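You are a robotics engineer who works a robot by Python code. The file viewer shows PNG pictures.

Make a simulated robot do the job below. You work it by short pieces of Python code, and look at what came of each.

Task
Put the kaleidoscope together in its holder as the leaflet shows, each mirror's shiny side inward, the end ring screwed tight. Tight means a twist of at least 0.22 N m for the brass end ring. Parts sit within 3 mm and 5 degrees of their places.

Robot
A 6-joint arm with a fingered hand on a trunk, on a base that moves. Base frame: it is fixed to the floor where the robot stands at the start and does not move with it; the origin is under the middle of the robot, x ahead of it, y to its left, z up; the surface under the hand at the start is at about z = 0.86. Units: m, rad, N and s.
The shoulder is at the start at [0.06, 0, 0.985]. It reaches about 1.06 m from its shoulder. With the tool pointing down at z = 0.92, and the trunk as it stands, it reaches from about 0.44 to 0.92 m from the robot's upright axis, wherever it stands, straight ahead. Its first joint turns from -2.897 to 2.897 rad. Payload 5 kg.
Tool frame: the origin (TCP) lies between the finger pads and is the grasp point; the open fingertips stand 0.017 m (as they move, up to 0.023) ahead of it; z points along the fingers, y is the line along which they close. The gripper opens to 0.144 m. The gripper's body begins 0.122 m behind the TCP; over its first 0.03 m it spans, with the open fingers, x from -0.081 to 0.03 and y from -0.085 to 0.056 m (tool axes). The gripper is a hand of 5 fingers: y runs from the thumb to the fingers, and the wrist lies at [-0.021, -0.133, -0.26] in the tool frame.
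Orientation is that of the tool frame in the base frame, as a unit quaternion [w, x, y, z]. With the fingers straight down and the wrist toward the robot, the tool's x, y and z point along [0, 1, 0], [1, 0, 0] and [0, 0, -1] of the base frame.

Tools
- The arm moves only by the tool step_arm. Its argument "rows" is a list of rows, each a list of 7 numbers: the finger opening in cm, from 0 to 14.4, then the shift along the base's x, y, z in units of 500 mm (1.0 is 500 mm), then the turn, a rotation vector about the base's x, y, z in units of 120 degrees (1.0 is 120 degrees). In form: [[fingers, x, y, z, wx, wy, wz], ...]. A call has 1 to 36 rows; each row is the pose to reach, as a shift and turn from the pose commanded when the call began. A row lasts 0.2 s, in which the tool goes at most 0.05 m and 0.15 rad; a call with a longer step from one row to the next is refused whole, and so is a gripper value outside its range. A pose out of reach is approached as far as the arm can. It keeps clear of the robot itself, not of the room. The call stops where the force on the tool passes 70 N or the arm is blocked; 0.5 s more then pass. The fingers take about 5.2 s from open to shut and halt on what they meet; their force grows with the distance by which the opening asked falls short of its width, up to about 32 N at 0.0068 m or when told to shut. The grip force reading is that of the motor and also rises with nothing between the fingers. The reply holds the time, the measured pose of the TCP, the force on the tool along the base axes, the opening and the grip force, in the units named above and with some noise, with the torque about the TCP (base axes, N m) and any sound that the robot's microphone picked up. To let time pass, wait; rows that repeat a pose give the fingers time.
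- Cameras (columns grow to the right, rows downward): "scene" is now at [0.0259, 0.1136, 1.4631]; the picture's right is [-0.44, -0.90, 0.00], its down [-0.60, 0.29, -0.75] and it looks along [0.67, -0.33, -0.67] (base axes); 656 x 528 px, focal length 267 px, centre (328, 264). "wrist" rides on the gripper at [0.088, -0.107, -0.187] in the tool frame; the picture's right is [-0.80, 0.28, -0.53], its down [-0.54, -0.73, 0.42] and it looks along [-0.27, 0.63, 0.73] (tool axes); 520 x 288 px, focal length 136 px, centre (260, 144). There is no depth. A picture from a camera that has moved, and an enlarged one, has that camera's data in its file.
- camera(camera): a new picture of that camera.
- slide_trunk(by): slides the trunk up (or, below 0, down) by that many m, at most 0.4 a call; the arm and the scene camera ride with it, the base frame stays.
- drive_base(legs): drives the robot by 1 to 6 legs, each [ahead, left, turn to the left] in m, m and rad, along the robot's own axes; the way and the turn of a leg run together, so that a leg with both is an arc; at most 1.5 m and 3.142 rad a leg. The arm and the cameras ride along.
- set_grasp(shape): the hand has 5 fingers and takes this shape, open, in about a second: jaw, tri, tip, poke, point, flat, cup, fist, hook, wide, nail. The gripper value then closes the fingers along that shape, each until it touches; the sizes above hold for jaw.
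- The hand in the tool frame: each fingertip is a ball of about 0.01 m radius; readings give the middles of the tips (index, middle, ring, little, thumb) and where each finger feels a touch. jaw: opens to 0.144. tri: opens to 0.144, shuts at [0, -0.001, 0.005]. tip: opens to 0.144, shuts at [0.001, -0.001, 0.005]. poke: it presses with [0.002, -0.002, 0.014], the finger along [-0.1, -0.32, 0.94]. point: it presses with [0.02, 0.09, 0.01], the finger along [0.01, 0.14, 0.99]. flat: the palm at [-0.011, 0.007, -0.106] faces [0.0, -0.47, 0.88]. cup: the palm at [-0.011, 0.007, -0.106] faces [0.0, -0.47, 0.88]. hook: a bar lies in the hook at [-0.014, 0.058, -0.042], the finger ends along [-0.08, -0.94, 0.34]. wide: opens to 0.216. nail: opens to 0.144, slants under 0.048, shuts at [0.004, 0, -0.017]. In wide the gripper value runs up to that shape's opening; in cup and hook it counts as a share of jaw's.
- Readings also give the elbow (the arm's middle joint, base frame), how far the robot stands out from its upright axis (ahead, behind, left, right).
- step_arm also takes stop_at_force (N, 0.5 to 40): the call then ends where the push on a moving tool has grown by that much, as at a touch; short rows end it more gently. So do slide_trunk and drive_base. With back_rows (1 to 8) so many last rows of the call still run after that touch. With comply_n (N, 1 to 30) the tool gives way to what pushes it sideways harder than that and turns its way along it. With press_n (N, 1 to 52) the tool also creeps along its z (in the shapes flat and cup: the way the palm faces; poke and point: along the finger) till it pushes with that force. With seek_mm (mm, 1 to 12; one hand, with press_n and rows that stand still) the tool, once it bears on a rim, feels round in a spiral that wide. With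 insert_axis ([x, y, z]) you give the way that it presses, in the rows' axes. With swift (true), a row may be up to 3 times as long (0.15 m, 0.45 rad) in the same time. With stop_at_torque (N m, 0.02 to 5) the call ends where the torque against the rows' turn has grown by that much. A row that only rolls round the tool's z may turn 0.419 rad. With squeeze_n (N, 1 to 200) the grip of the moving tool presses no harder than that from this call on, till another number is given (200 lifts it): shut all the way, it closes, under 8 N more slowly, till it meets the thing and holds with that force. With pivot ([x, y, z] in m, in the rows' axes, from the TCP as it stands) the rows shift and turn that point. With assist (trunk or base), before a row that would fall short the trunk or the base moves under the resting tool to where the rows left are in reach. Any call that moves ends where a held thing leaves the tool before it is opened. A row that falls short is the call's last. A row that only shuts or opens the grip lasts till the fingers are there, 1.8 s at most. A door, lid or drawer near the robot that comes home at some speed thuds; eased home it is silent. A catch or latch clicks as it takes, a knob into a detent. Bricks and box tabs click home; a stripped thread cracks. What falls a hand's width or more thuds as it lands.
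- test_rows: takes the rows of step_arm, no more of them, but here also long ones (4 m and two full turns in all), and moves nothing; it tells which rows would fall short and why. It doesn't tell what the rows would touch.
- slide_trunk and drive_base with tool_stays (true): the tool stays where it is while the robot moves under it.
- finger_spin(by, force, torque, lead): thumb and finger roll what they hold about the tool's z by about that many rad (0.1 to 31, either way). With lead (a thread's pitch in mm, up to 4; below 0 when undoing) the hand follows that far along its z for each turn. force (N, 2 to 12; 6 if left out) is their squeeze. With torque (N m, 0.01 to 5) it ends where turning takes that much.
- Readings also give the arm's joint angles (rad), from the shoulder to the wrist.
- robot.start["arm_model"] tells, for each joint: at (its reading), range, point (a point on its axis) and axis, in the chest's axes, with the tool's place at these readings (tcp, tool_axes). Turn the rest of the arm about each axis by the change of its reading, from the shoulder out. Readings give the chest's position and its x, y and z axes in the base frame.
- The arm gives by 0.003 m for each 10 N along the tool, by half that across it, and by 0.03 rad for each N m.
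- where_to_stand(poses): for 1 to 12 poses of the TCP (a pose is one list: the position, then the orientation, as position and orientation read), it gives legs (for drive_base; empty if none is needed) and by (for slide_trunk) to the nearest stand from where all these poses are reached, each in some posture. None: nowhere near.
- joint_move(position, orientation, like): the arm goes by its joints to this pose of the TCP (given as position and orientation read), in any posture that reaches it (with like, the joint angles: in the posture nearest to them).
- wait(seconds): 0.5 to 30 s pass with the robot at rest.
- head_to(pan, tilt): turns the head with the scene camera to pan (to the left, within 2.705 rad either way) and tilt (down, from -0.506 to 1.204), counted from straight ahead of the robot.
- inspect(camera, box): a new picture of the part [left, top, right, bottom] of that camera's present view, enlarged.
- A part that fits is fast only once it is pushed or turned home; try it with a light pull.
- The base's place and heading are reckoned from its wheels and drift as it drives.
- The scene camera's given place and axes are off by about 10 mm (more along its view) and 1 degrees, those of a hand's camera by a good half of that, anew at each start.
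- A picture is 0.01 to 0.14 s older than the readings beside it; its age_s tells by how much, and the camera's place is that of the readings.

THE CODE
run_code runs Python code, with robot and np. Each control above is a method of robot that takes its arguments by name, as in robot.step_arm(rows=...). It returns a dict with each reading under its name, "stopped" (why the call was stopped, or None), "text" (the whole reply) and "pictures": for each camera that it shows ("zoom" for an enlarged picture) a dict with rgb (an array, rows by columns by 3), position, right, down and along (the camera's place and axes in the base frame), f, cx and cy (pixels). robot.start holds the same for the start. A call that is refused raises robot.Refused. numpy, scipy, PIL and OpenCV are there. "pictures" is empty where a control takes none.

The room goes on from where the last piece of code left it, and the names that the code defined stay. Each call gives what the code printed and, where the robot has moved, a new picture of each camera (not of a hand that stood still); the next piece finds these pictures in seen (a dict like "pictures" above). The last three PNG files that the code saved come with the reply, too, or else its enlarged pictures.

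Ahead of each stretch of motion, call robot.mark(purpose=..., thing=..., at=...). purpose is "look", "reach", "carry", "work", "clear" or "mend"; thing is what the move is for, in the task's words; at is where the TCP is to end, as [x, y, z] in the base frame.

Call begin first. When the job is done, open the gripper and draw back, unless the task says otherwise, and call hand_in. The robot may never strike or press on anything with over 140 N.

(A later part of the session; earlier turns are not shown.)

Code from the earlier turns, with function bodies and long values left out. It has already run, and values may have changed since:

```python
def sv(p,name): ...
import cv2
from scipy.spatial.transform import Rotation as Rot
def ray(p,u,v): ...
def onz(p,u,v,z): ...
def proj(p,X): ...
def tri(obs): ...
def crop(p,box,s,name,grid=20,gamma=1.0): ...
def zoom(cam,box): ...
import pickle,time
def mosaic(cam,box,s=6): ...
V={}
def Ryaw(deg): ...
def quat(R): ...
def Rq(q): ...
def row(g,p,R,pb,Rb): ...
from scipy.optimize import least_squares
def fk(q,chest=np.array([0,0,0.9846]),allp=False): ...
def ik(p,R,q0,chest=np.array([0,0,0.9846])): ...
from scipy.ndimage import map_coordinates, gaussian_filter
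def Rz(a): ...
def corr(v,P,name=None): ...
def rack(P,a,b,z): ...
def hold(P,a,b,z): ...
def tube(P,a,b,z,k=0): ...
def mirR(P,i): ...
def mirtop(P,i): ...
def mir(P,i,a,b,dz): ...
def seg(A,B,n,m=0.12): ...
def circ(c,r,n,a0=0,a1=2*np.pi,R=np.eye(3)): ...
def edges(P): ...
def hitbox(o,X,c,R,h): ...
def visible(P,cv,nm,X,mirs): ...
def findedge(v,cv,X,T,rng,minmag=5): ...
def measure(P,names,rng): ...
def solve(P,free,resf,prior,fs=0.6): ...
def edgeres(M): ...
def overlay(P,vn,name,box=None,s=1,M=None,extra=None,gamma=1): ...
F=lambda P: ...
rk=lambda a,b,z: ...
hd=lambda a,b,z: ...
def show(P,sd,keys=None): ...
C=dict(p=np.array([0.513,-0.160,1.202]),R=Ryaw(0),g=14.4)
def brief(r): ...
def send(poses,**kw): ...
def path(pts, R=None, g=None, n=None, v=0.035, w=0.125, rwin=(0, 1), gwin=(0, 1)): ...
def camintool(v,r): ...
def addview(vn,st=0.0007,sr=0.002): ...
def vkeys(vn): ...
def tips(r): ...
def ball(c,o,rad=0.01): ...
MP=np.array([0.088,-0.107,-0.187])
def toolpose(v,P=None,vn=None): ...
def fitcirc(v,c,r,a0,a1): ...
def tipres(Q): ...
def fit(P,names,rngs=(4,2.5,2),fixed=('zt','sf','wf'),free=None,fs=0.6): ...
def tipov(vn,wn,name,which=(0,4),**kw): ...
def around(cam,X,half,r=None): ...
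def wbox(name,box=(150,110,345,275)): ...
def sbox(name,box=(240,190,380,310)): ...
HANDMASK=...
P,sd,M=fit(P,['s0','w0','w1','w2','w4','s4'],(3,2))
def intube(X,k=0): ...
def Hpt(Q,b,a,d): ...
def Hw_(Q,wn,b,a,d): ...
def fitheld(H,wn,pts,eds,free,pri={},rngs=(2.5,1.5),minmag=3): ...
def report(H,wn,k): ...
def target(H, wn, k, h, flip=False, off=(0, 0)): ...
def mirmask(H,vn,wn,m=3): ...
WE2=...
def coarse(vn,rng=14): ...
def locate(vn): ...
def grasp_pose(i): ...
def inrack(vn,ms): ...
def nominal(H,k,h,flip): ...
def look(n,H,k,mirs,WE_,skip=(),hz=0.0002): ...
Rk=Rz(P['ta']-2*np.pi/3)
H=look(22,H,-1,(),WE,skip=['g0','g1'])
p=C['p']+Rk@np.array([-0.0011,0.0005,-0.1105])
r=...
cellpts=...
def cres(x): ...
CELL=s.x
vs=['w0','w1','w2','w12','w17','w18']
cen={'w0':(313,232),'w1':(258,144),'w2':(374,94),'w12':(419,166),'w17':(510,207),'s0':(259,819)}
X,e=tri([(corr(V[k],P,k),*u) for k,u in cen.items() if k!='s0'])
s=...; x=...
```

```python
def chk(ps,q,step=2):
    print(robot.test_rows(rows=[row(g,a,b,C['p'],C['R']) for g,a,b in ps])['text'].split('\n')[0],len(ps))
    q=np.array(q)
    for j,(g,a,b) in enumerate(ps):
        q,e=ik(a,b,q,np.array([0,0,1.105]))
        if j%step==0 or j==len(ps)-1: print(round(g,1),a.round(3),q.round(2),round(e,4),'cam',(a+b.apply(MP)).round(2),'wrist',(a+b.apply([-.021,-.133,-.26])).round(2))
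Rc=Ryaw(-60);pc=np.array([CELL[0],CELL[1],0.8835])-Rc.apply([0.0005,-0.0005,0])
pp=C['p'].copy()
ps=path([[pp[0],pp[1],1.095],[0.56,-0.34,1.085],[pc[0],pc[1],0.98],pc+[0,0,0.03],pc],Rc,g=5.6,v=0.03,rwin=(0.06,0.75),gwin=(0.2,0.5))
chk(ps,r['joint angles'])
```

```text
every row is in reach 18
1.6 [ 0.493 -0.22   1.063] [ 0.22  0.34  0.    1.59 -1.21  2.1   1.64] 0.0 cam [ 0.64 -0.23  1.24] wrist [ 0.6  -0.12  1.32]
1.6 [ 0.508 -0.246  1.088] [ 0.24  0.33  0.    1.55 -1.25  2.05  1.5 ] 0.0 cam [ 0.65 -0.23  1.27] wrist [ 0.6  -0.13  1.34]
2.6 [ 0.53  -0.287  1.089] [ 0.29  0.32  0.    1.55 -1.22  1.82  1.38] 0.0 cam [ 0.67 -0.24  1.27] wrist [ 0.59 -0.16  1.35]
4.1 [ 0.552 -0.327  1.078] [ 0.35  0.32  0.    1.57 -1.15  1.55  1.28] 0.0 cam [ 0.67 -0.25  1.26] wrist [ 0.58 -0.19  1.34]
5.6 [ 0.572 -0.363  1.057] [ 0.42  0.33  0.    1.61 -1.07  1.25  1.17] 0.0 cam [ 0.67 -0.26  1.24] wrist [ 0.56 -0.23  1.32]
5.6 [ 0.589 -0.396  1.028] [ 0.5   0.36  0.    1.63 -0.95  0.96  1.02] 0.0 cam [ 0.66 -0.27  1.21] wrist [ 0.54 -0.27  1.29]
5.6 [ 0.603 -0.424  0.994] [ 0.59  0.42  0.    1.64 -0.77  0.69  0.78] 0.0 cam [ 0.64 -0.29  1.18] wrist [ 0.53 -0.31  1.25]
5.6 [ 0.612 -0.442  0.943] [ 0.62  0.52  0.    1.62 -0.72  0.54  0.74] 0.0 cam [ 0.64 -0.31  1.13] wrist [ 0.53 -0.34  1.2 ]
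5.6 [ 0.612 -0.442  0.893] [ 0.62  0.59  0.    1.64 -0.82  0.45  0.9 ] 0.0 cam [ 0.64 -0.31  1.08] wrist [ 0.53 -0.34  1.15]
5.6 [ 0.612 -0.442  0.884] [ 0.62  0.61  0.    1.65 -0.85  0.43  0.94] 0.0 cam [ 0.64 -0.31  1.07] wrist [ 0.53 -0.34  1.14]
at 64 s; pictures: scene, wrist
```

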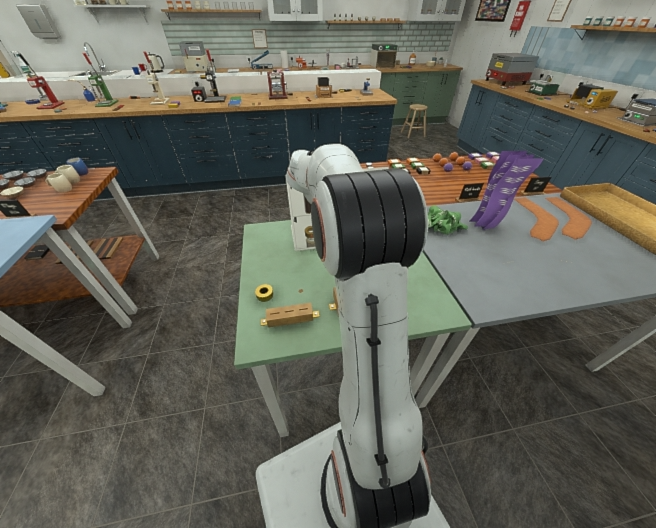

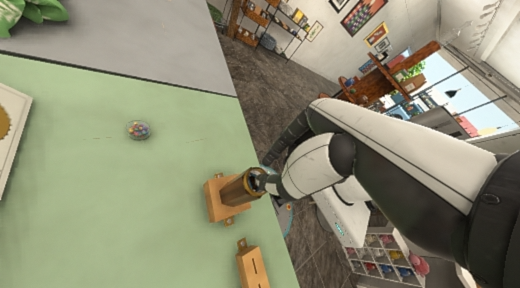

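```python
ps=path([[pp[0],pp[1],1.095],[0.56,-0.34,1.085],[pc[0],pc[1],0.98],pc+[0,0,0.035],pc+[0,0,0.004]],Rc,g=5.8,v=0.028,rwin=(0.06,0.75),gwin=(0.2,0.5))
robot.mark(purpose='reach',thing='bead cell',at=[*map(float,pc)])
r=send(ps);print(r['text'])
wbox('w25',(215,120,320,220));V['w25']['mirs']=()
pt,Rt=toolpose(V['w25']);T=pt+np.array(r['fingertips'])@Rt.T
overlay(P,'w25','a.png',box=(180,130,450,450),s=3.5,extra=np.vstack([circ(np.r_[CELL[:2],z],CELL[2],60)[0] for z in CELL[3:]]+[ball(T[0],V['w25']['position'],.0095),ball(T[4],V['w25']['position'],.011)]),gamma=.8)
```

```text
time_s: 68.0
position: [0.6138, -0.4426, 0.8865]
orientation: [-0.001, 0.966, 0.258, 0.0]
force: [-0.4, 0.1, -0.6]
torque: [-0.01, -0.03, 0.01]
finger_gap: 0.0558
grip_force: 0.0
shape: tip
fingertips: [[0.0003, 0.0391, 0.0056], [-0.0128, -0.005, -0.0668], [-0.0355, -0.0096, -0.0785], [-0.0517, -0.0108, -0.0882], [0.0001, -0.0405, 0.004]]
joint angles: [0.623, 0.6, 0.0, 1.649, -0.838, 0.443, 0.925]
elbow: [0.2478, -0.1378, 1.3724]
joints allow a turn about the tool's z of: [1.571, -0.175]
trunk travel left (down, up): [-0.514, 0.076]
robot x, y, heading: [-0.0022, -0.0007, 0.001]
stands out: [0.669, 0.319, 0.319, 0.516]
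chest position: [0.0008, -0.0009, 1.1055]
chest axes: [[1.0, 0.0, -0.0011], [0.0, 1.0, 0.0007], [0.0011, -0.0007, 1.0]]
head pan, tilt: [-0.459, 0.728]
at 68 s; pictures: scene, wrist, a.png
```

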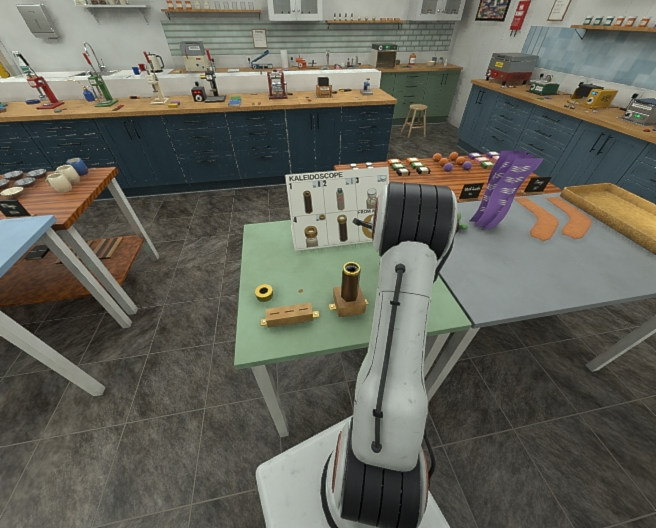

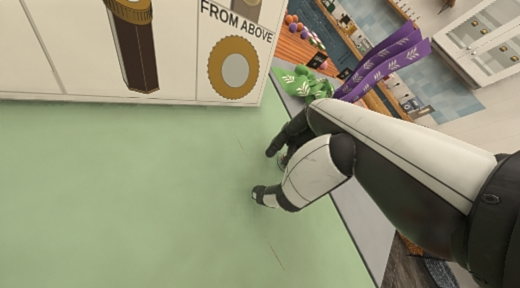

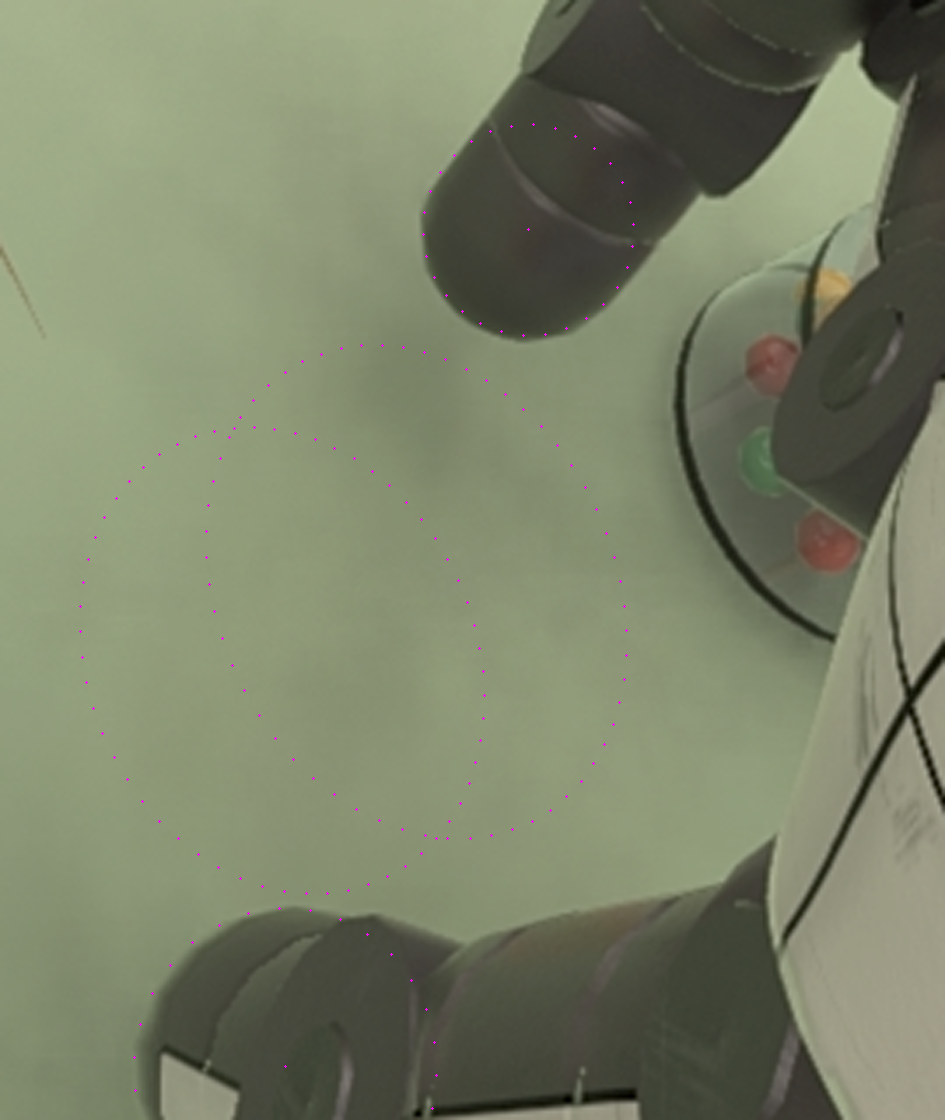

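```python
cv=corr(V['w25'],P)
us=[(180+x/3.5,130+y/3.5) for x,y in [(712,294),(686,335),(675,400),(683,470),(712,540),(760,598),(828,641)]]
Xs=np.array([onz(cv,*u,0.8615) for u in us])
s=least_squares(lambda x:np.linalg.norm(Xs[:,:2]-x,axis=1)-0.0203,[0.58,-0.5]);print(s.x,s.fun*1000,s.x-CELL[:2],Rt.T@(np.r_[s.x,0.8615]-pt));NC=s.x
print(r.keys())
overlay(P,'w25','a.png',box=(300,100,520,380),s=3.5,extra=np.vstack([circ(np.r_[NC,z],0.0203,60)[0] for z in (0.8615,0.883)]),gamma=.7)
sbox('s25',(330,245,375,290));crop(V['s25'],[50,70,200,220],6,'b.png',gamma=.7)
for g,a,b in ps: print(round(g,2),(a-pc).round(4),round(np.degrees((b*Rc.inv()).magnitude()),1))
```

```text
[ 0.5943 -0.5122] [ 0.2191 -0.0631 -0.2817 -0.0016  0.2199  0.034  -0.0553] [-0.0183 -0.0707] [-0.05    0.0524  0.0257]
dict_keys(['stopped', 'text', 'time_s', 'position', 'orientation', 'force', 'torque', 'finger_gap', 'grip_force', 'shape', 'fingertips', 'joint angles', 'elbow', "joints allow a turn about the tool's z of", 'trunk travel left (down, up)', 'robot x, y, heading', 'stands out', 'chest position', 'chest axes', 'head pan, tilt', 'pictures'])
1.6 [-0.1196  0.2228  0.1782] 84.4
1.6 [-0.1158  0.2159  0.1934] 83.7
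1.6 [-0.1064  0.1991  0.2039] 76.9
1.75 [-0.0958  0.18    0.2069] 70.1
2.48 [-0.085   0.1607  0.2063] 63.2
3.22 [-0.0744  0.1415  0.2032] 56.4
3.96 [-0.0642  0.1227  0.1976] 49.6
4.69 [-0.0544  0.1046  0.1896] 42.8
5.43 [-0.0451  0.0872  0.1794] 36.0
5.8 [-0.0365  0.0709  0.1672] 29.1
5.8 [-0.0285  0.0555  0.1534] 22.3
5.8 [-0.0211  0.0411  0.1384] 15.5
5.8 [-0.0141  0.0274  0.1225] 8.7
5.8 [-0.0077  0.0149  0.1053] 1.9
5.8 [-0.0018  0.0035  0.0834] 0.0
5.8 [0.     0.     0.0573] 0.0
5.8 [0.     0.     0.0307] 0.0
5.8 [0.     0.     0.0129] 0.0
5.8 [0.    0.    0.004] 0.0
at 68 s; pictures: a.png, b.png
```

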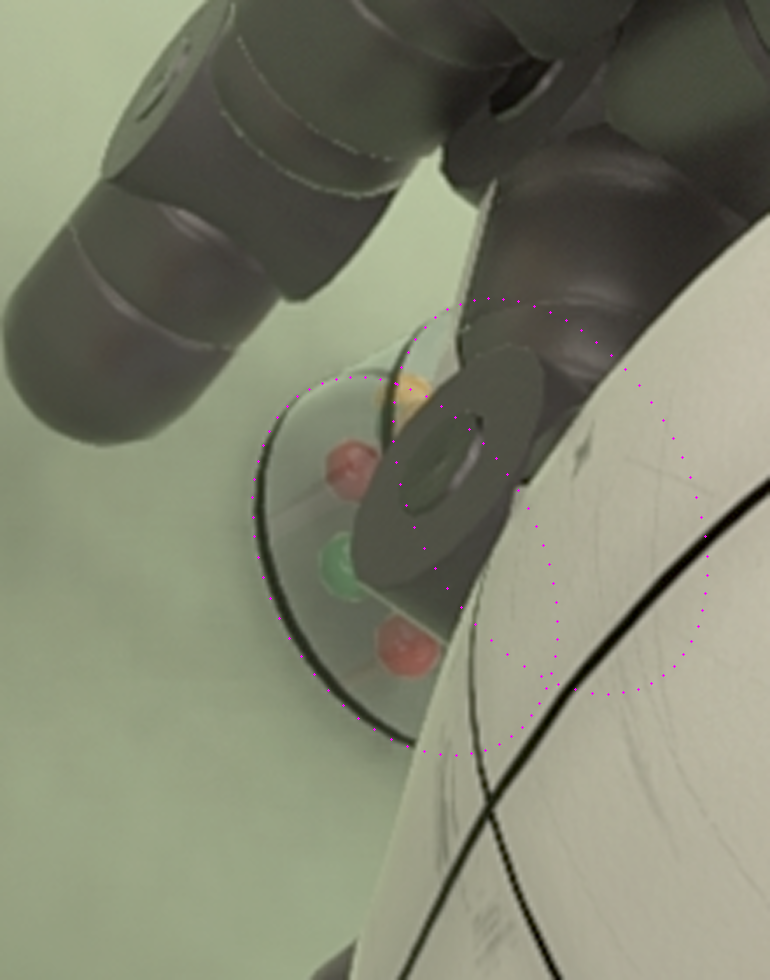

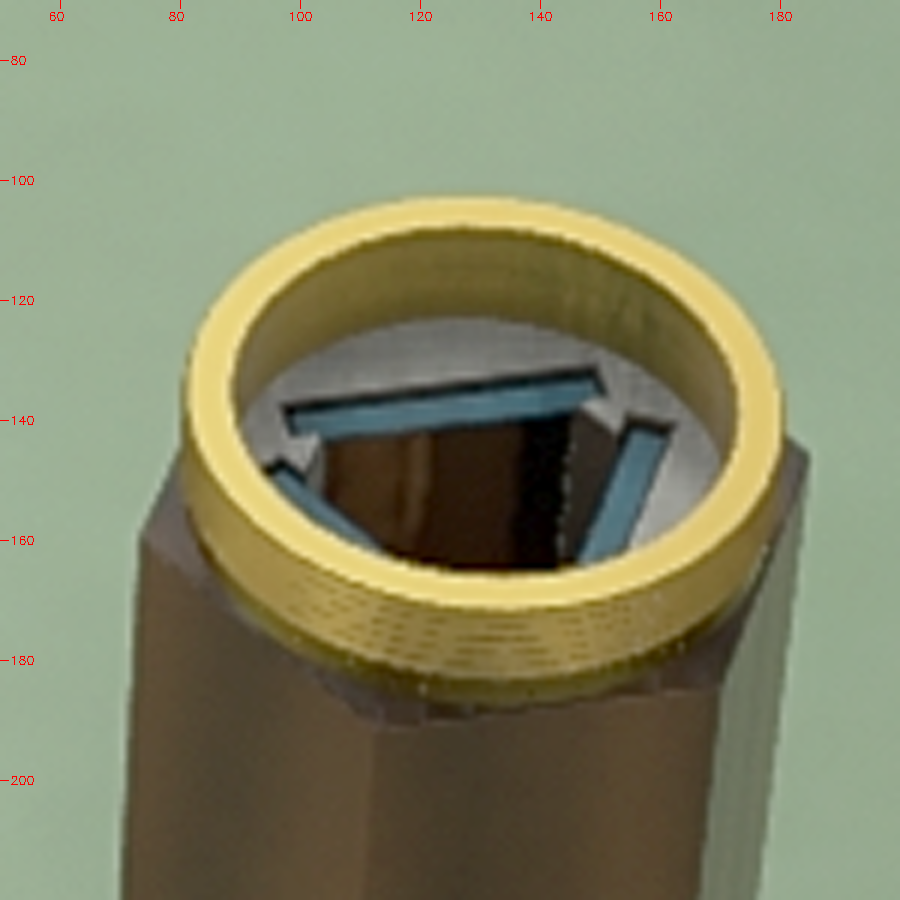

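```python
Rc=Ryaw(-66);pc=np.array([NC[0],NC[1],0.8835])-Rc.apply([0.0005,-0.0005,0])-(pt-C['p'])*[1,1,0]
pp=C['p'].copy()
ps=path([pp+[0,0,0.035],pc+[0,0,0.045],pc+[0,0,0.028]],Rc,g=5.8,v=0.018,rwin=(0.1,0.8))
chk(ps,r['joint angles'],4)
robot.mark(purpose='mend',thing='bead cell',at=[*map(float,pc)])
r=send(ps);brief(r)
wbox('w26',(215,120,320,220));V['w26']['mirs']=()
overlay(P,'w26','a.png',box=(130,180,400,450),s=3.5,extra=np.vstack([circ(np.r_[NC,z],0.0203,60)[0] for z in (0.8615,0.883)]),gamma=.8)
```

```text
every row is in reach 8
5.8 [ 0.612 -0.442  0.893] [ 0.63  0.59  0.    1.64 -0.82  0.45  0.9 ] 0.0 cam [ 0.64 -0.31  1.08] wrist [ 0.53 -0.34  1.15]
5.8 [ 0.601 -0.487  0.926] [ 0.68  0.6   0.    1.54 -0.75  0.56  0.78] 0.0 cam [ 0.64 -0.35  1.11] wrist [ 0.53 -0.38  1.19]
5.8 [ 0.595 -0.513  0.912] [ 0.71  0.65  0.    1.5  -0.74  0.54  0.77] 0.0 cam [ 0.63 -0.38  1.1 ] wrist [ 0.52 -0.4   1.17]
{'stopped': None, 'time_s': 70.0, 'position': [0.5956, -0.5144, 0.9115], 'orientation': [-0.002, 0.978, 0.206, 0.002], 'force': [0.5, -0.1, 0.0], 'torque': [0.0, 0.0, 0.01], 'finger_gap': 0.0558, 'grip_force': 0.0}
at 70 s; pictures: scene, wrist, a.png
```

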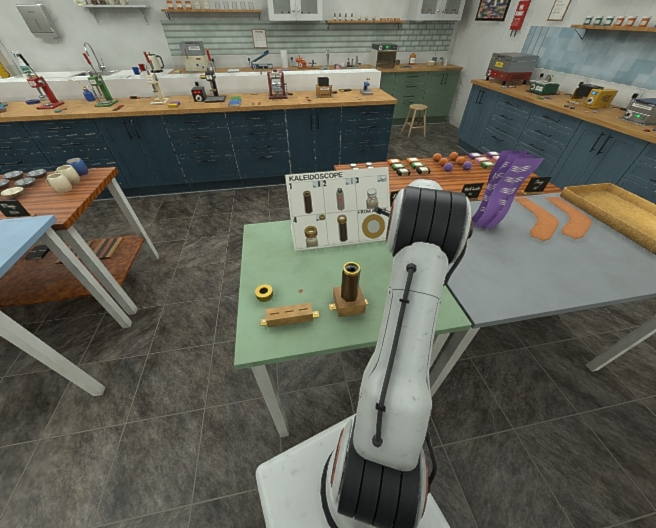

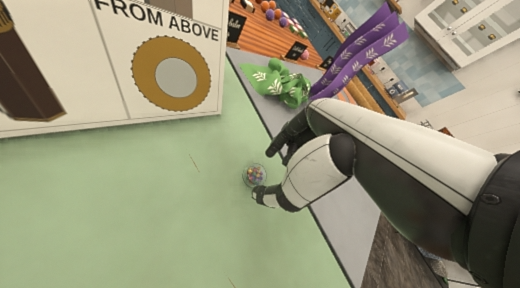

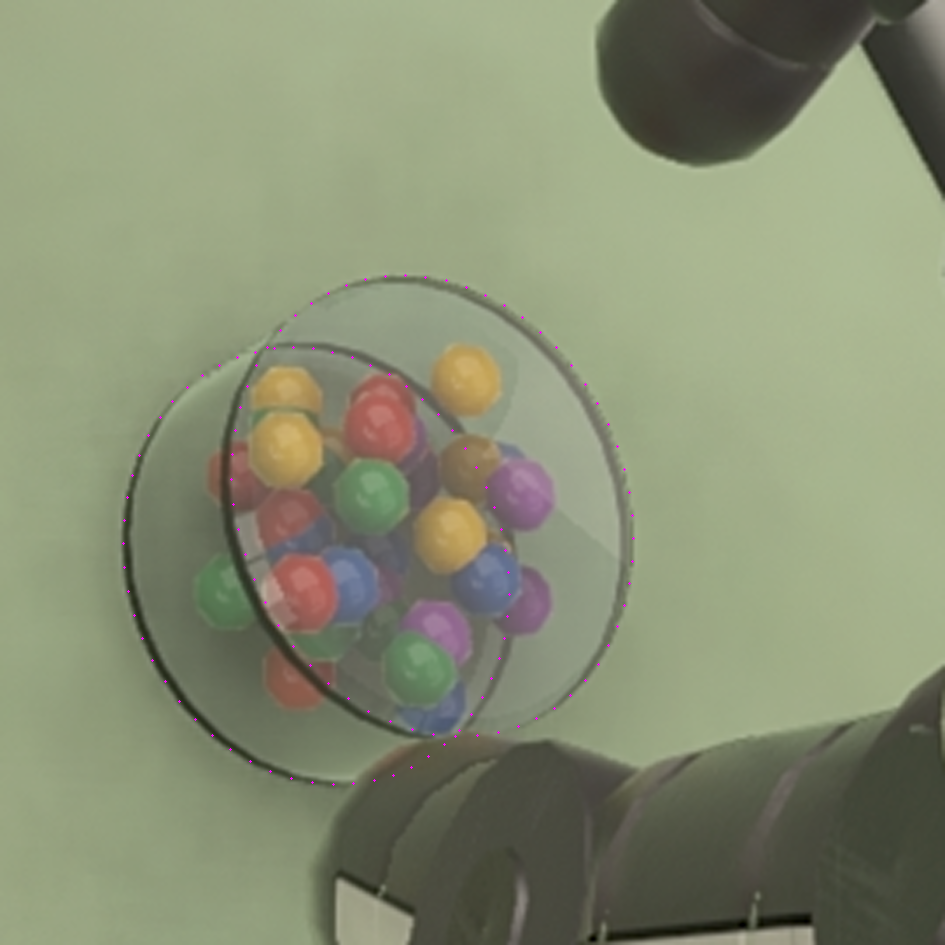

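```python
def toolcam(v):
    cv=corr(v,P);p,R=toolpose(v);o=dict(cv);o.update(position=R.T@(cv['position']-p),right=R.T@cv['right'],down=R.T@cv['down'],along=R.T@cv['along']);return o
def findline(v,cv,X,T,rng,mask):
    im=gaussian_filter(np.log(v['rgb'].astype(np.float32).mean(2)+8),0.6);u=proj(cv,X);t=proj(cv,X+1e-4*T)-u;t/=np.linalg.norm(t,axis=1)[:,None];n=np.c_[-t[:,1],t[:,0]]
    s=np.arange(-rng-3,rng+3.01,0.1);q=u[:,None]+n[:,None]*s[None,:,None]-0.5;pr=map_coordinates(im,[q[...,1],q[...,0]],order=3,mode='nearest')
    g=(pr[:,60:]+pr[:,:-60])/2-pr[:,30:-30];m=np.minimum(pr[:,60:],pr[:,:-60])-pr[:,30:-30];j=g.argmax(1);I=np.arange(len(j))
    ok=(m[I,j]>0.1)&(j>0)&(j<g.shape[1]-1)
    for poly in mask: ok&=np.array([cv2.pointPolygonTest(np.array(poly,np.float32),(float(x),float(y)),False)<0 for x,y in u])
    return u+n*s[30:-30][j][:,None],n,ok
def cellc(x,e,n=70):  # x: centre, tilt, radius, spacing of the two rims; e=-1 top, +1 bottom (tool frame)
    R=Rot.from_rotvec([x[3],x[4],0]).as_matrix();return circ(x[:3]+R[:,2]*e*x[6]/2,x[5],n,R=R)
def fitcell(x,views,pri,rngs=(5,3,2)):
    for rng in rngs:
        L=[(cv,e)+findline(v,cv,*cellc(x,e),rng,mask) for v,cv,mask in views for e in(-1,1)]
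        def f(x):
            r_=np.concatenate([((proj(cv,cellc(x,e)[0])-q)*n).sum(1)[ok] for cv,e,q,n,ok in L]);return np.r_[np.sign(r_)*np.sqrt(np.log1p((r_/.5)**2)),[(x[i]-m)/s for i,(m,s) in pri.items()]]
        s=least_squares(f,x,x_scale=1e-3);x=s.x
    print('cell',(1000*x).round(2),'sd',(1000*np.sqrt(np.diag(np.linalg.pinv(s.jac.T@s.jac)))).round(2),[int(l[4].sum()) for l in L],np.median(abs(s.fun)).round(2));return x
pt,Rt=toolpose(V['w26']);x=np.r_[Rt.T@(np.r_[NC,0.8723]-pt),0,0,0.0201,0.0205]
XC=fitcell(x,[(V['w26'],toolcam(V['w26']),[])],{2:(x[2],0.001)})
d=C['R'].apply(XC[:3]-np.array([0.0005,-0.0005,0.0110]));print(d)
p=C['p']+d
robot.mark(purpose='reach',thing='bead cell',at=[*map(float,p)])
r=send(path([p],n=4));brief(r)
wbox('w27',(215,120,320,220));V['w27']['mirs']=()
x=XC.copy();x[:3]=[0.0005,-0.0005,0.011];XC2=fitcell(x,[(V['w27'],toolcam(V['w27']),[])],{5:(XC[5],0.00003),6:(XC[6],0.0001)},rngs=(7,4,2))
def cellov(vn,x,name,box,s=3.5,wn=None):
    p,R=toolpose(V[wn or vn],P,wn or vn);overlay(P,vn,name,box=box,s=s,extra=np.vstack([p+cellc(x,e)[0]@R.T for e in(-1,1)]),gamma=.8)
cellov('w27',XC2,'a.png',(150,160,420,430))
```

```text
cell [ 1.4  -1.11 38.39 -0.    1.24 20.33 19.3 ] sd [0.41 0.52 1.   3.42 3.19 0.1  0.16] [59, 44] 0.19
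[ 0.0006  0.0009 -0.0274]
{'stopped': None, 'time_s': 71.3, 'position': [0.597, -0.512, 0.884], 'orientation': [-0.001, 0.978, 0.208, 0.002], 'force': [-0.8, 0.2, 0.6], 'torque': [-0.01, 0.0, 0.01], 'finger_gap': 0.0558, 'grip_force': 0.0}
cell [ 0.57 -1.05 10.85  2.07  2.02 20.34 19.29] sd [0.17 0.21 0.35 2.39 2.29 0.03 0.08] [54, 47] 0.2
at 71 s; pictures: scene, wrist, a.png
```

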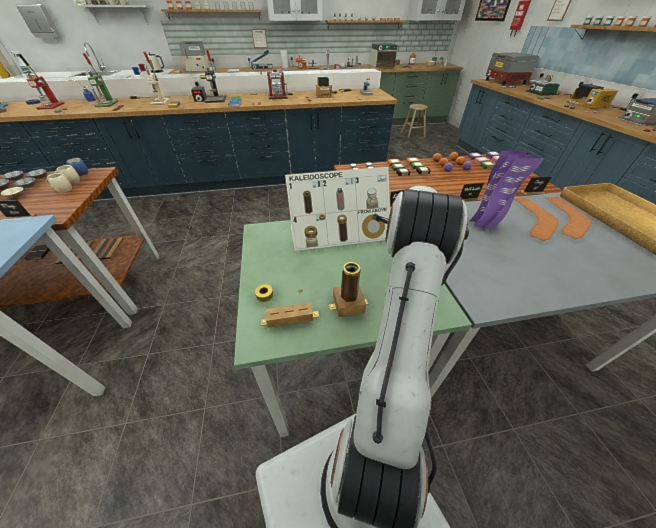

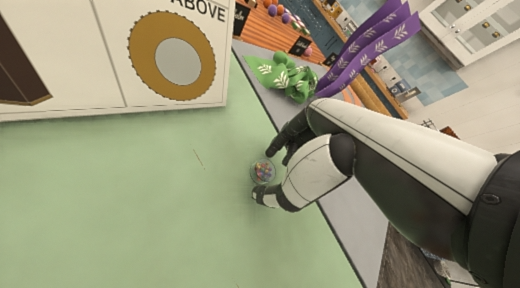

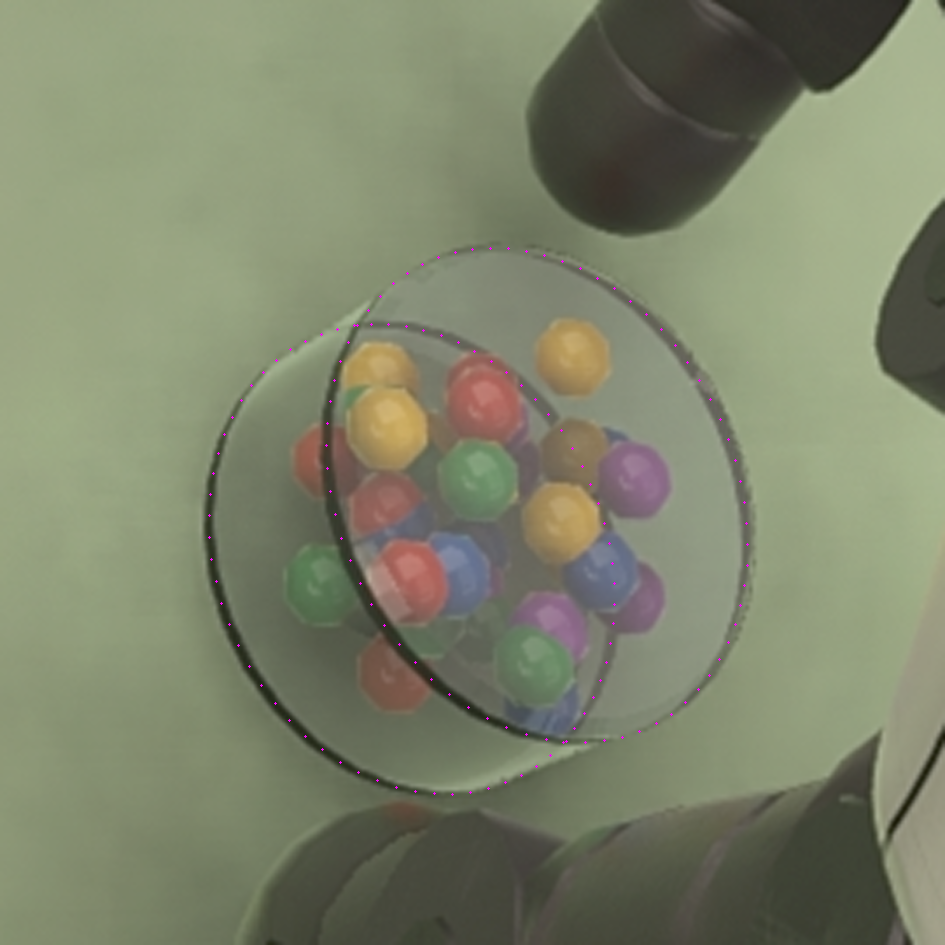

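```python
p=C['p']+[0,0,-0.001]
robot.mark(purpose='reach',thing='bead cell',at=[*map(float,p)])
r=send([(5.2,p,C['R']),(0,p,C['R'])],squeeze_n=8);print(r['text'])
wbox('w28',(215,120,320,220));V['w28']['mirs']=()
CP={5:(0.0203,0.00003),6:(0.0193,0.0001)}
XC3=fitcell(XC2,[(V['w28'],toolcam(V['w28']),[])],CP,rngs=(9,5,3,2));cellov('w28',XC3,'a.png',(150,160,420,430))
```

```text
time_s: 73.8
position: [0.5973, -0.5122, 0.8833]
orientation: [-0.001, 0.979, 0.206, 0.002]
force: [-0.1, -0.2, 0.1]
torque: [0.01, 0.0, 0.02]
finger_gap: 0.0372
grip_force: 7.8
shape: tip
fingertips: [[-0.0001, 0.0276, 0.0059], [-0.0114, -0.0044, -0.083], [-0.0343, -0.0075, -0.0919], [-0.0525, -0.0073, -0.1003], [-0.0001, -0.0307, 0.0042]]
touch: [[0.001, 0.0191, 0.0059], -, -, -, [-0.0012, -0.0208, 0.0043]]
joint angles: [0.712, 0.686, 0.0, 1.511, -0.787, 0.496, 0.855]
elbow: [0.2551, -0.1661, 1.3544]
joints allow a turn about the tool's z of: [1.396, -0.175]
trunk travel left (down, up): [-0.514, 0.076]
robot x, y, heading: [-0.0022, -0.0007, 0.001]
stands out: [0.649, 0.319, 0.319, 0.583]
chest position: [0.0008, -0.0012, 1.1055]
chest axes: [[1.0, 0.0, -0.0011], [0.0, 1.0, 0.001], [0.0011, -0.001, 1.0]]
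head pan, tilt: [-0.459, 0.728]
cell [ 0.53 -1.77  9.31 -5.65  1.51 20.3  19.31] sd [0.18 0.23 0.37 2.75 2.64 0.03 0.09] [40, 36] 0.2
at 74 s; pictures: scene, wrist, a.png
```

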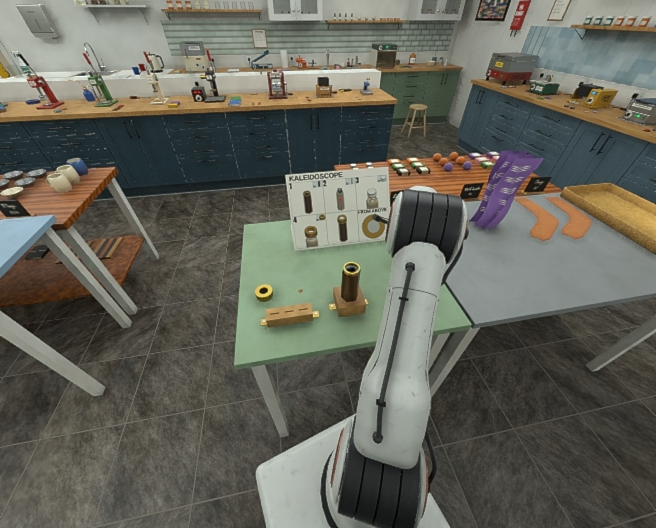

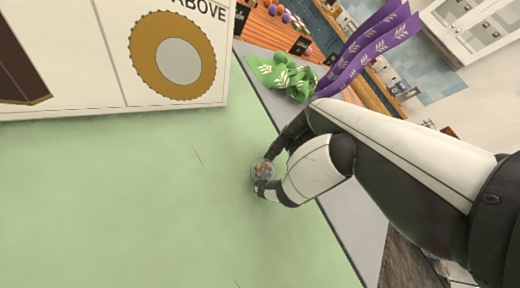

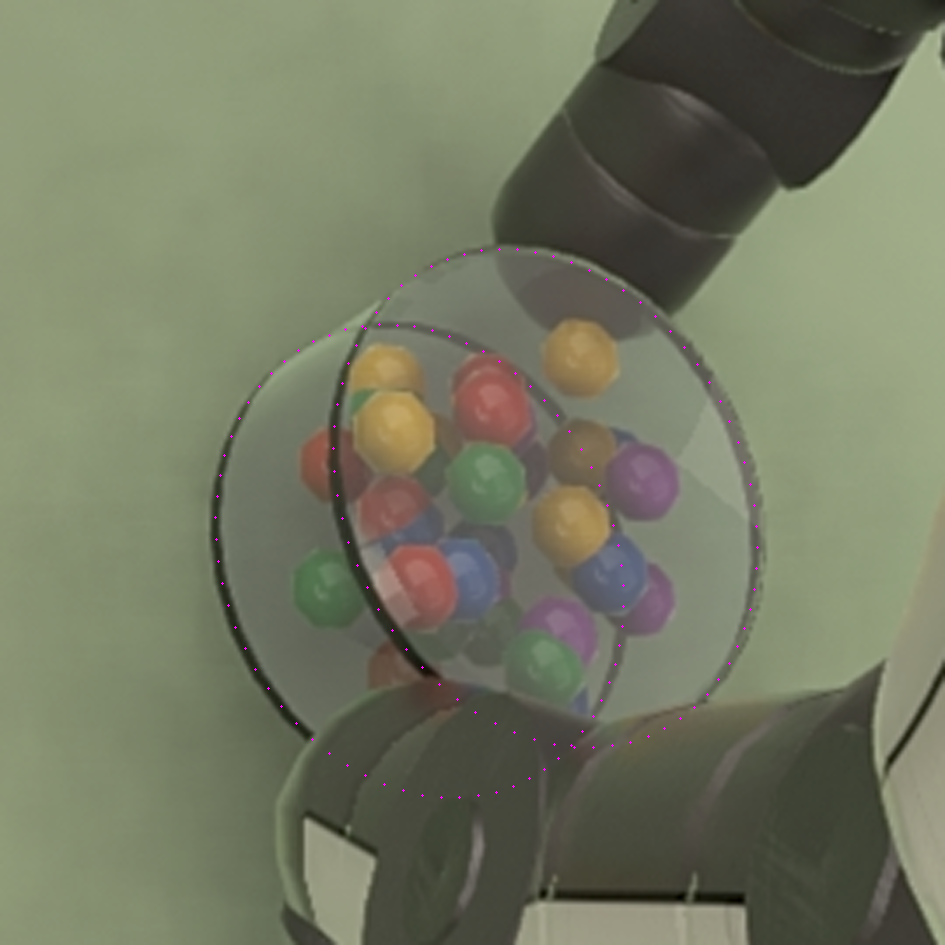

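```python
R=Ryaw(-15);p=np.array([P['tx'],P['ty'],P['tz']+0.006+0.0104])-R.apply(XC3[:3])+[0,0.0005,0]
pp=C['p'].copy()
ps=path([pp+[0,0,0.06],[0.57,-0.43,1.07],[p[0]+0.003,p[1]-0.01,1.105],p+[0,0,0.015],p],R,g=0,v=0.026,rwin=(0.3,0.9))
chk(ps,r['joint angles'],3)
robot.mark(purpose='carry',thing='bead cell',at=[*map(float,p)])
r=send(ps);print(r['text'])
wbox('w29');sbox('s29',(320,235,390,310));V['s29']['mirs']=()
CELLMASK=[(590,380),(600,325),(640,295),(680,280),(680,250),(900,0),(1170,0),(1170,420),(1040,520),(890,590),(800,590),(750,560),(640,540),(605,470),(612,420)]
V['w29'].update(mirs=(),mask=[CELLMASK],skip=['g']);locate('w29')
XC4=fitcell(XC3,[(V['w29'],toolcam(V['w29']),[])],CP,rngs=(7,5,3,2));cellov('w29',XC4,'a.png',(520,230,800,510));cellov('s29',XC4,'b.png',(110,70,290,270),s=5,wn='w29')
```

```text
every row is in reach 20
0.0 [ 0.595 -0.512  0.892] [ 0.71  0.68  0.    1.51 -0.78  0.51  0.83] 0.0 cam [ 0.63 -0.38  1.08] wrist [ 0.52 -0.4   1.15]
0.0 [ 0.591 -0.497  0.957] [ 0.7   0.56  0.    1.53 -0.71  0.61  0.7 ] 0.0 cam [ 0.63 -0.36  1.14] wrist [ 0.52 -0.38  1.22]
0.0 [ 0.579 -0.46   1.022] [ 0.67  0.4   0.    1.6  -0.64  0.69  0.57] 0.0 cam [ 0.61 -0.32  1.21] wrist [ 0.5  -0.35  1.28]
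0.0 [ 0.561 -0.4    1.066] [ 0.67  0.21  0.    1.75 -0.38  0.65  0.17] 0.0 cam [ 0.56 -0.26  1.25] wrist [ 0.46 -0.31  1.33]
0.0 [ 0.541 -0.33   1.087] [ 0.65  0.04  0.    1.9  -0.12  0.65 -0.24] 0.0 cam [ 0.5  -0.2   1.27] wrist [ 0.42 -0.27  1.35]
0.0 [ 0.519 -0.258  1.096] [ 0.61 -0.11  0.    2.03  0.09  0.7  -0.61] 0.0 cam [ 0.45 -0.14  1.28] wrist [ 0.39 -0.23  1.36]
0.0 [ 0.505 -0.211  1.07 ] [ 0.56 -0.17  0.    2.16  0.18  0.65 -0.71] 0.0 cam [ 0.42 -0.1   1.26] wrist [ 0.37 -0.2   1.33]
0.0 [ 0.505 -0.21   1.061] [ 0.56 -0.17  0.    2.18  0.2   0.62 -0.71] 0.0 cam [ 0.42 -0.1   1.25] wrist [ 0.37 -0.2   1.32]
time_s: 78.8
position: [0.5061, -0.2112, 1.0607]
orientation: [-0.001, 0.793, 0.609, 0.0]
force: [0.5, 0.4, -1.8]
torque: [-0.04, 0.02, -0.01]
finger_gap: 0.0372
grip_force: 8.4
shape: tip
fingertips: [[-0.0001, 0.0276, 0.0059], [-0.012, -0.0029, -0.0837], [-0.0354, -0.0068, -0.0936], [-0.0539, -0.0086, -0.0995], [-0.0001, -0.0307, 0.0042]]
touch: [[0.0008, 0.0188, 0.0051], -, -, -, [-0.0004, -0.0207, 0.0044]]
joint angles: [0.562, -0.164, 0.0, 2.173, 0.197, 0.625, -0.714]
elbow: [0.0457, 0.0148, 1.4621]
joints allow a turn about the tool's z of: [0.0, -1.745]
trunk travel left (down, up): [-0.514, 0.076]
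robot x, y, heading: [-0.0022, -0.0007, 0.001]
stands out: [0.572, 0.319, 0.319, 0.319]
chest position: [-0.0002, 0.0, 1.1046]
chest axes: [[1.0, 0.0, -0.0005], [0.0, 1.0, 0.0001], [0.0005, -0.0001, 1.0]]
head pan, tilt: [-0.459, 0.728]
105 med 0.133 out 0.048 tip mm 0.52
108 med 0.129 out 0.019 tip mm 0.52
107 med 0.128 out 0.009 tip mm 0.52
w29_tx=0.5(0.3) w29_ty=0.4(0.2) w29_tz=0.4(0.2) w29_rx=2.6(0.6) w29_ry=-2.3(0.7) w29_rz=-0.8(0.6)
cell [ 0.55 -1.78  9.27 -5.72  1.97 20.3  19.31] sd [0.2  0.26 0.42 2.74 2.86 0.03 0.09] [40, 28] 0.29
at 79 s; pictures: scene, wrist, a.png, b.png
```

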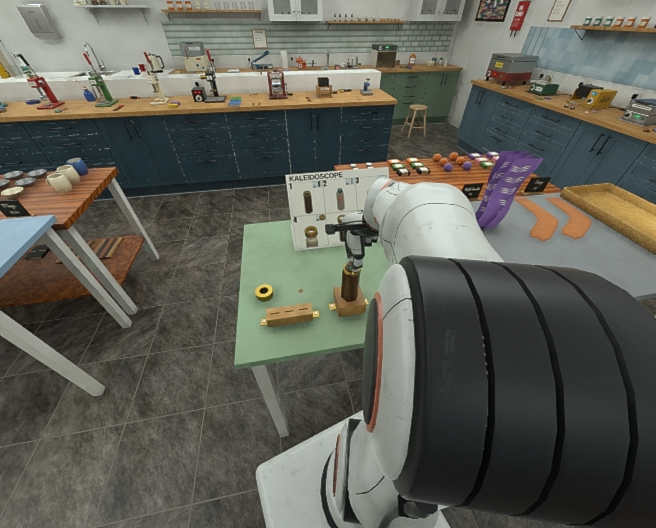

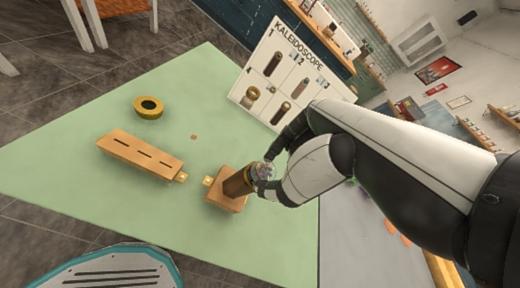

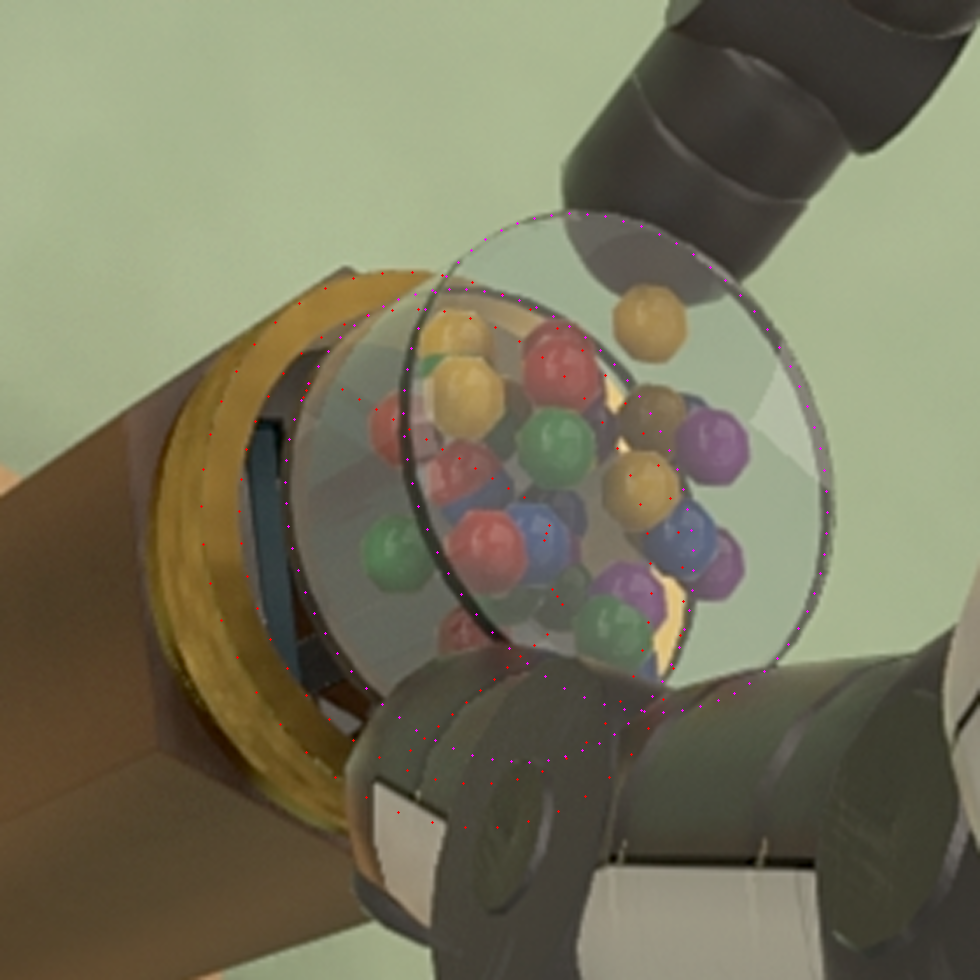

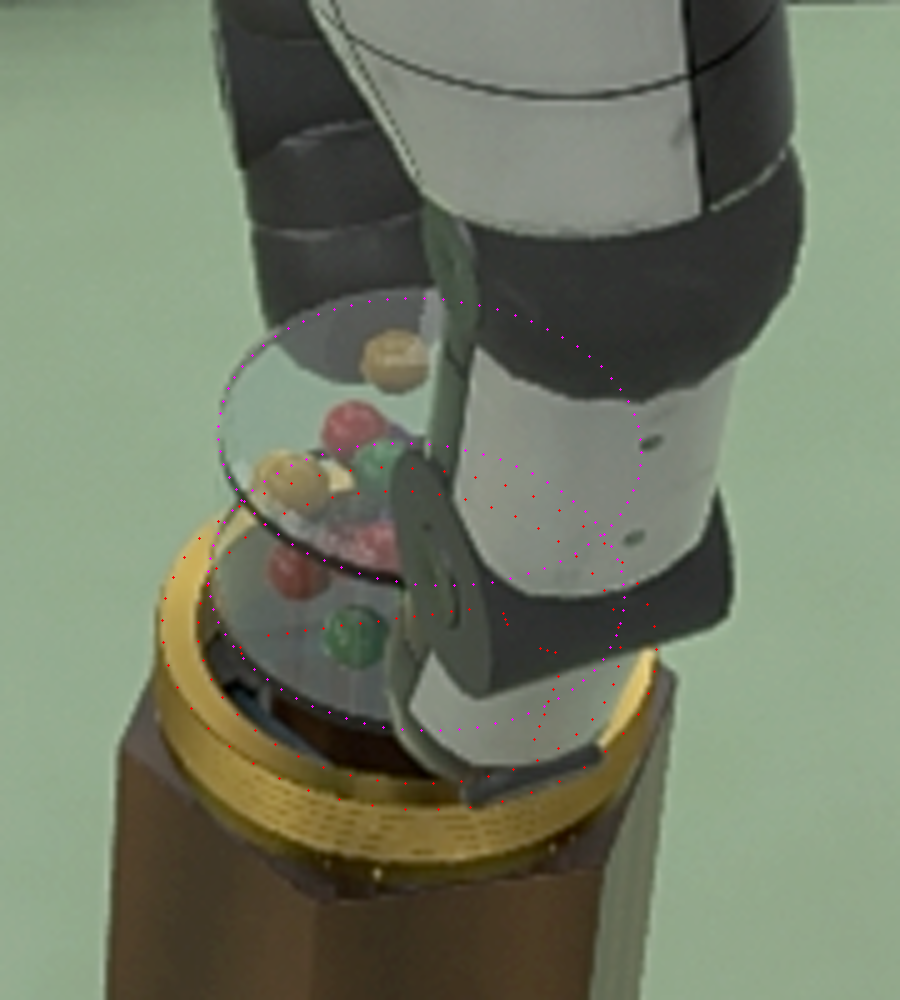

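```python
def sceneintool(sn,wn):
    cv=corr(V[sn],P,sn);p,R=toolpose(V[wn],P,wn);o=dict(cv);o.update(position=R.T@(cv['position']-p),right=R.T@cv['right'],down=R.T@cv['down'],along=R.T@cv['along']);return o
SM=[(193,60),(193,160),(186,165),(184,215),(200,234),(236,224),(236,195),(300,190),(300,60)]
def cellrep(n,x,pri):
    wn,sn=f'w{n}',f's{n}'
    addview(sn,0.0003,0.0005);V[sn].update(mirs=(),only=['rim'],mask=[SM,[(151,150),(151,195),(170,215),(200,218),(200,120)]])
    Q,sd,M=fit(P,[sn],(2,2),free=vkeys(sn));P.update(Q)
    x=fitcell(x,[(V[wn],toolcam(V[wn]),[]),(V[sn],sceneintool(sn,wn),[SM])],pri,rngs=(3,2,2))
    p,R=toolpose(V[wn],P,wn);ax=R@Rot.from_rotvec([x[3],x[4],0]).apply([0,0,1]);b=p+R@x[:3]+ax*0.0104-tube(P,0,0,P['tz']);print('bottom-rim',1000*b,'axis',ax);return x,b,ax
XC5,b,ax=cellrep(29,XC4,{})
```

```text
36 med 0.22 out 0.056 tip mm 0.52
36 med 0.156 out 0.028 tip mm 0.52
cell [-0.16 -0.9  10.75 -5.54  2.23 20.46 19.47] sd [0.13 0.18 0.28 3.57 3.29 0.06 0.13] [40, 28, 19, 6] 0.21
bottom-rim [ 0.8047 -1.2879  4.3604] axis [ 0.0051  0.0006 -1.    ]
at 79 s; pictures: none, as the robot has not moved
```

```python
for k in ['w24','w29']:addview(k,0.0012,0.002)
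addview('s25',0.0003,0.0005);V['s25'].update(mirs=(),only=['rim'])
ALL=['s0','w0','w1','w2','w4','s4','w7','w12','w13','w19','s19','w20','w24','w29','s25']
t=time.time();Q,sd,M=fit(P,ALL,(2,),fixed=('zt',));print(time.time()-t);show(Q,sd,[k for k in P if '_' not in k]+vkeys('w20'))
Pold=dict(P);P.update(Q)
for a in vkeys('w20'):P[a.replace('w20','w20c')]=P[a]
xw=fitcell(np.r_[CELL[:2],0.8728,0,0,0.0203,0.0193],[(V[k],corr(V[k],P,k),[]) for k in['s0','s4','w13','w20c','w24']],{},rngs=(4,3,2))
for k in['s0','s4','w13','w20c','w24']: fitcell(xw,[(V[k],corr(V[k],P,k),[])],{2:(xw[2],0.0002),3:(0,.003),4:(0,.003)},rngs=(3,2))
XC5,b,ax=cellrep(29,XC4,{})
```

```text
3169 med 0.132 out 0.006 tip mm 0.53
8.306301832199097
rx=535.5(0.7) ry=-12.0(0.6) ra=-257.4(3.1) rw=22.4(0.1) rl=72.3(0.2) rz=897.9(0.9) hx=503.8(0.5) hy=-210.1(0.5) ha=-259.2(3.2) hw=44.7(0.1) hl=44.8(0.1) hz=908.0(0.9) bw=11.5(0.0) bl=21.5(0.1) bz=862.9(1.0) tx=503.5(0.4) ty=-209.8(0.5) ta=-260.2(4.2) tz=1035.1(0.8) Ro=24.3(0.1) Ri=20.8(0.1) gz=10.9(0.1) gd=13.3(0.0) gl=13.6(0.1) pitch=44.9(0.4) mz=1017.4(0.8) mt=2.8(0.0) mw=25.8(0.1) zt=850.5(0.0) stx=14.3(1.8) sty=-1.2(0.9) stz=4.2(2.2) srx=-25.4(1.0) sry=-9.3(2.4) srz=-12.5(2.1) sf=-1.5(2.4) wtx=-8.3(0.4) wty=5.2(0.7) wtz=-1.7(0.8) wrx=-3.9(1.8) wry=-6.8(1.5) wrz=10.4(2.3) wf=-2.0(1.4) m1a=-2.2(3.4) m1n=2.2(0.1) m1s=0.1(0.4) m1u=-0.8(1.0) m1v=11.1(1.5) m2a=-0.1(3.8) m2n=2.3(0.1) m2s=0.1(0.1) m2u=-0.8(1.1) m2v=10.2(1.5) m3a=0.2(3.9) m3n=2.2(0.1) m3s=0.1(0.4) m3u=-2.6(1.4) m3v=10.1(1.5) rf=9.4(0.3) rth=11.2(0.5) w20_tx=0.5(0.7) w20_ty=-1.0(0.6) w20_tz=-0.1(0.5) w20_rx=0.3(0.9) w20_ry=-3.0(1.0) w20_rz=0.2(0.8)
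cell [ 612.35 -441.83  872.52   -3.39   -1.41   20.41   19.6 ] sd [0.02 0.03 0.05 2.04 1.71 0.02 0.07] [39, 70, 39, 69, 37, 65, 46, 54, 54, 58] 0.4
cell [ 612.39 -441.57  872.52   -1.87   -1.34   20.39   19.58] sd [0.21 0.19 0.2  2.42 2.41 0.05 0.1 ] [39, 70] 0.18
cell [ 612.4  -441.57  872.52   -1.21   -1.3    20.39   19.58] sd [0.21 0.19 0.2  2.43 2.41 0.05 0.1 ] [40, 69] 0.19
cell [ 612.53 -441.88  872.52   -0.98    0.24   20.45   19.65] sd [0.07 0.17 0.2  2.86 2.77 0.06 0.21] [37, 65] 0.22
cell [ 612.2  -441.83  872.52    0.55    1.19   20.41   19.71] sd [0.04 0.09 0.2  2.85 2.51 0.03 0.21] [46, 53] 0.2
cell [ 612.34 -441.92  872.52    0.79   -1.88   20.46   19.47] sd [0.03 0.13 0.2  2.5  2.01 0.03 0.12] [54, 58] 0.2
35 med 0.147 out 0.029 tip mm 0.53
36 med 0.158 out 0.028 tip mm 0.53
cell [-0.15 -0.61 10.94 -5.57  1.83 20.48 19.51] sd [0.13 0.18 0.28 3.59 3.31 0.06 0.13] [40, 27, 19, 6] 0.21
bottom-rim [ 0.8376 -1.3187  4.3504] axis [ 0.0049 -0.0001 -1.    ]
at 79 s; pictures: none, as the robot has not moved
```

```python
CP={5:(0.02043,0.00004),6:(0.0195,0.0001)}
XC5,b,ax=cellrep(29,XC5,CP)
dR=Rot.from_rotvec(np.cross(ax,[0,0,-1.]));off=C['R'].apply(XC5[:3]+[0,0,0.0104])
p=C['p']+np.array([0,0,0.0012])-b-(dR.apply(off)-off)
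robot.mark(purpose='carry',thing='bead cell',at=[*map(float,p-[0,0,0.008])])
r=send(path([p],dR*C['R'],n=2));brief(r)
def celllook(n,x):
    wbox(f'w{n}');sbox(f's{n}',(320,235,390,310));V[f'w{n}'].update(mirs=(),mask=[CELLMASK],skip=['g','rimi']);locate(f'w{n}')
    o=cellrep(n,x,CP);cellov(f'w{n}',o[0],'a.png',(520,230,800,510));cellov(f's{n}',o[0],'b.png',(110,70,290,270),s=5,wn=f'w{n}');return o
XC6,b,ax=celllook(30,XC5)
```

```text
36 med 0.16 out 0.028 tip mm 0.53
36 med 0.16 out 0.028 tip mm 0.53
cell [-0.09 -0.68 10.82 -6.46  0.63 20.44 19.51] sd [0.1  0.15 0.22 2.57 2.46 0.03 0.08] [40, 27, 19, 6] 0.22
bottom-rim [ 0.791  -1.2606  4.468 ] axis [ 0.0054 -0.0015 -1.    ]
{'stopped': None, 'time_s': 80.1, 'position': [0.5055, -0.208, 1.0589], 'orientation': [-0.001, 0.793, 0.609, -0.001], 'force': [-0.6, 0.3, -0.5], 'torque': [0.0, -0.01, -0.01], 'finger_gap': 0.0372, 'grip_force': 8.4}
96 med 0.123 out 0.021 tip mm 0.53
96 med 0.123 out 0.01 tip mm 0.53
95 med 0.123 out 0.0 tip mm 0.53
w30_tx=-0.6(0.4) w30_ty=-0.7(0.3) w30_tz=-0.2(0.2) w30_rx=0.4(0.7) w30_ry=0.4(0.9) w30_rz=0.6(0.6)
34 med 0.247 out 0.059 tip mm 0.53
35 med 0.269 out 0.086 tip mm 0.53
cell [-0.07 -0.7  10.83 -7.32  2.4  20.46 19.58] sd [0.11 0.15 0.23 2.6  2.66 0.03 0.08] [40, 35, 20, 17] 0.39
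bottom-rim [-0.1951  0.6541  2.3311] axis [ 0.0082 -0.0011 -1.    ]
at 80 s; pictures: scene, wrist, a.png, b.png
```

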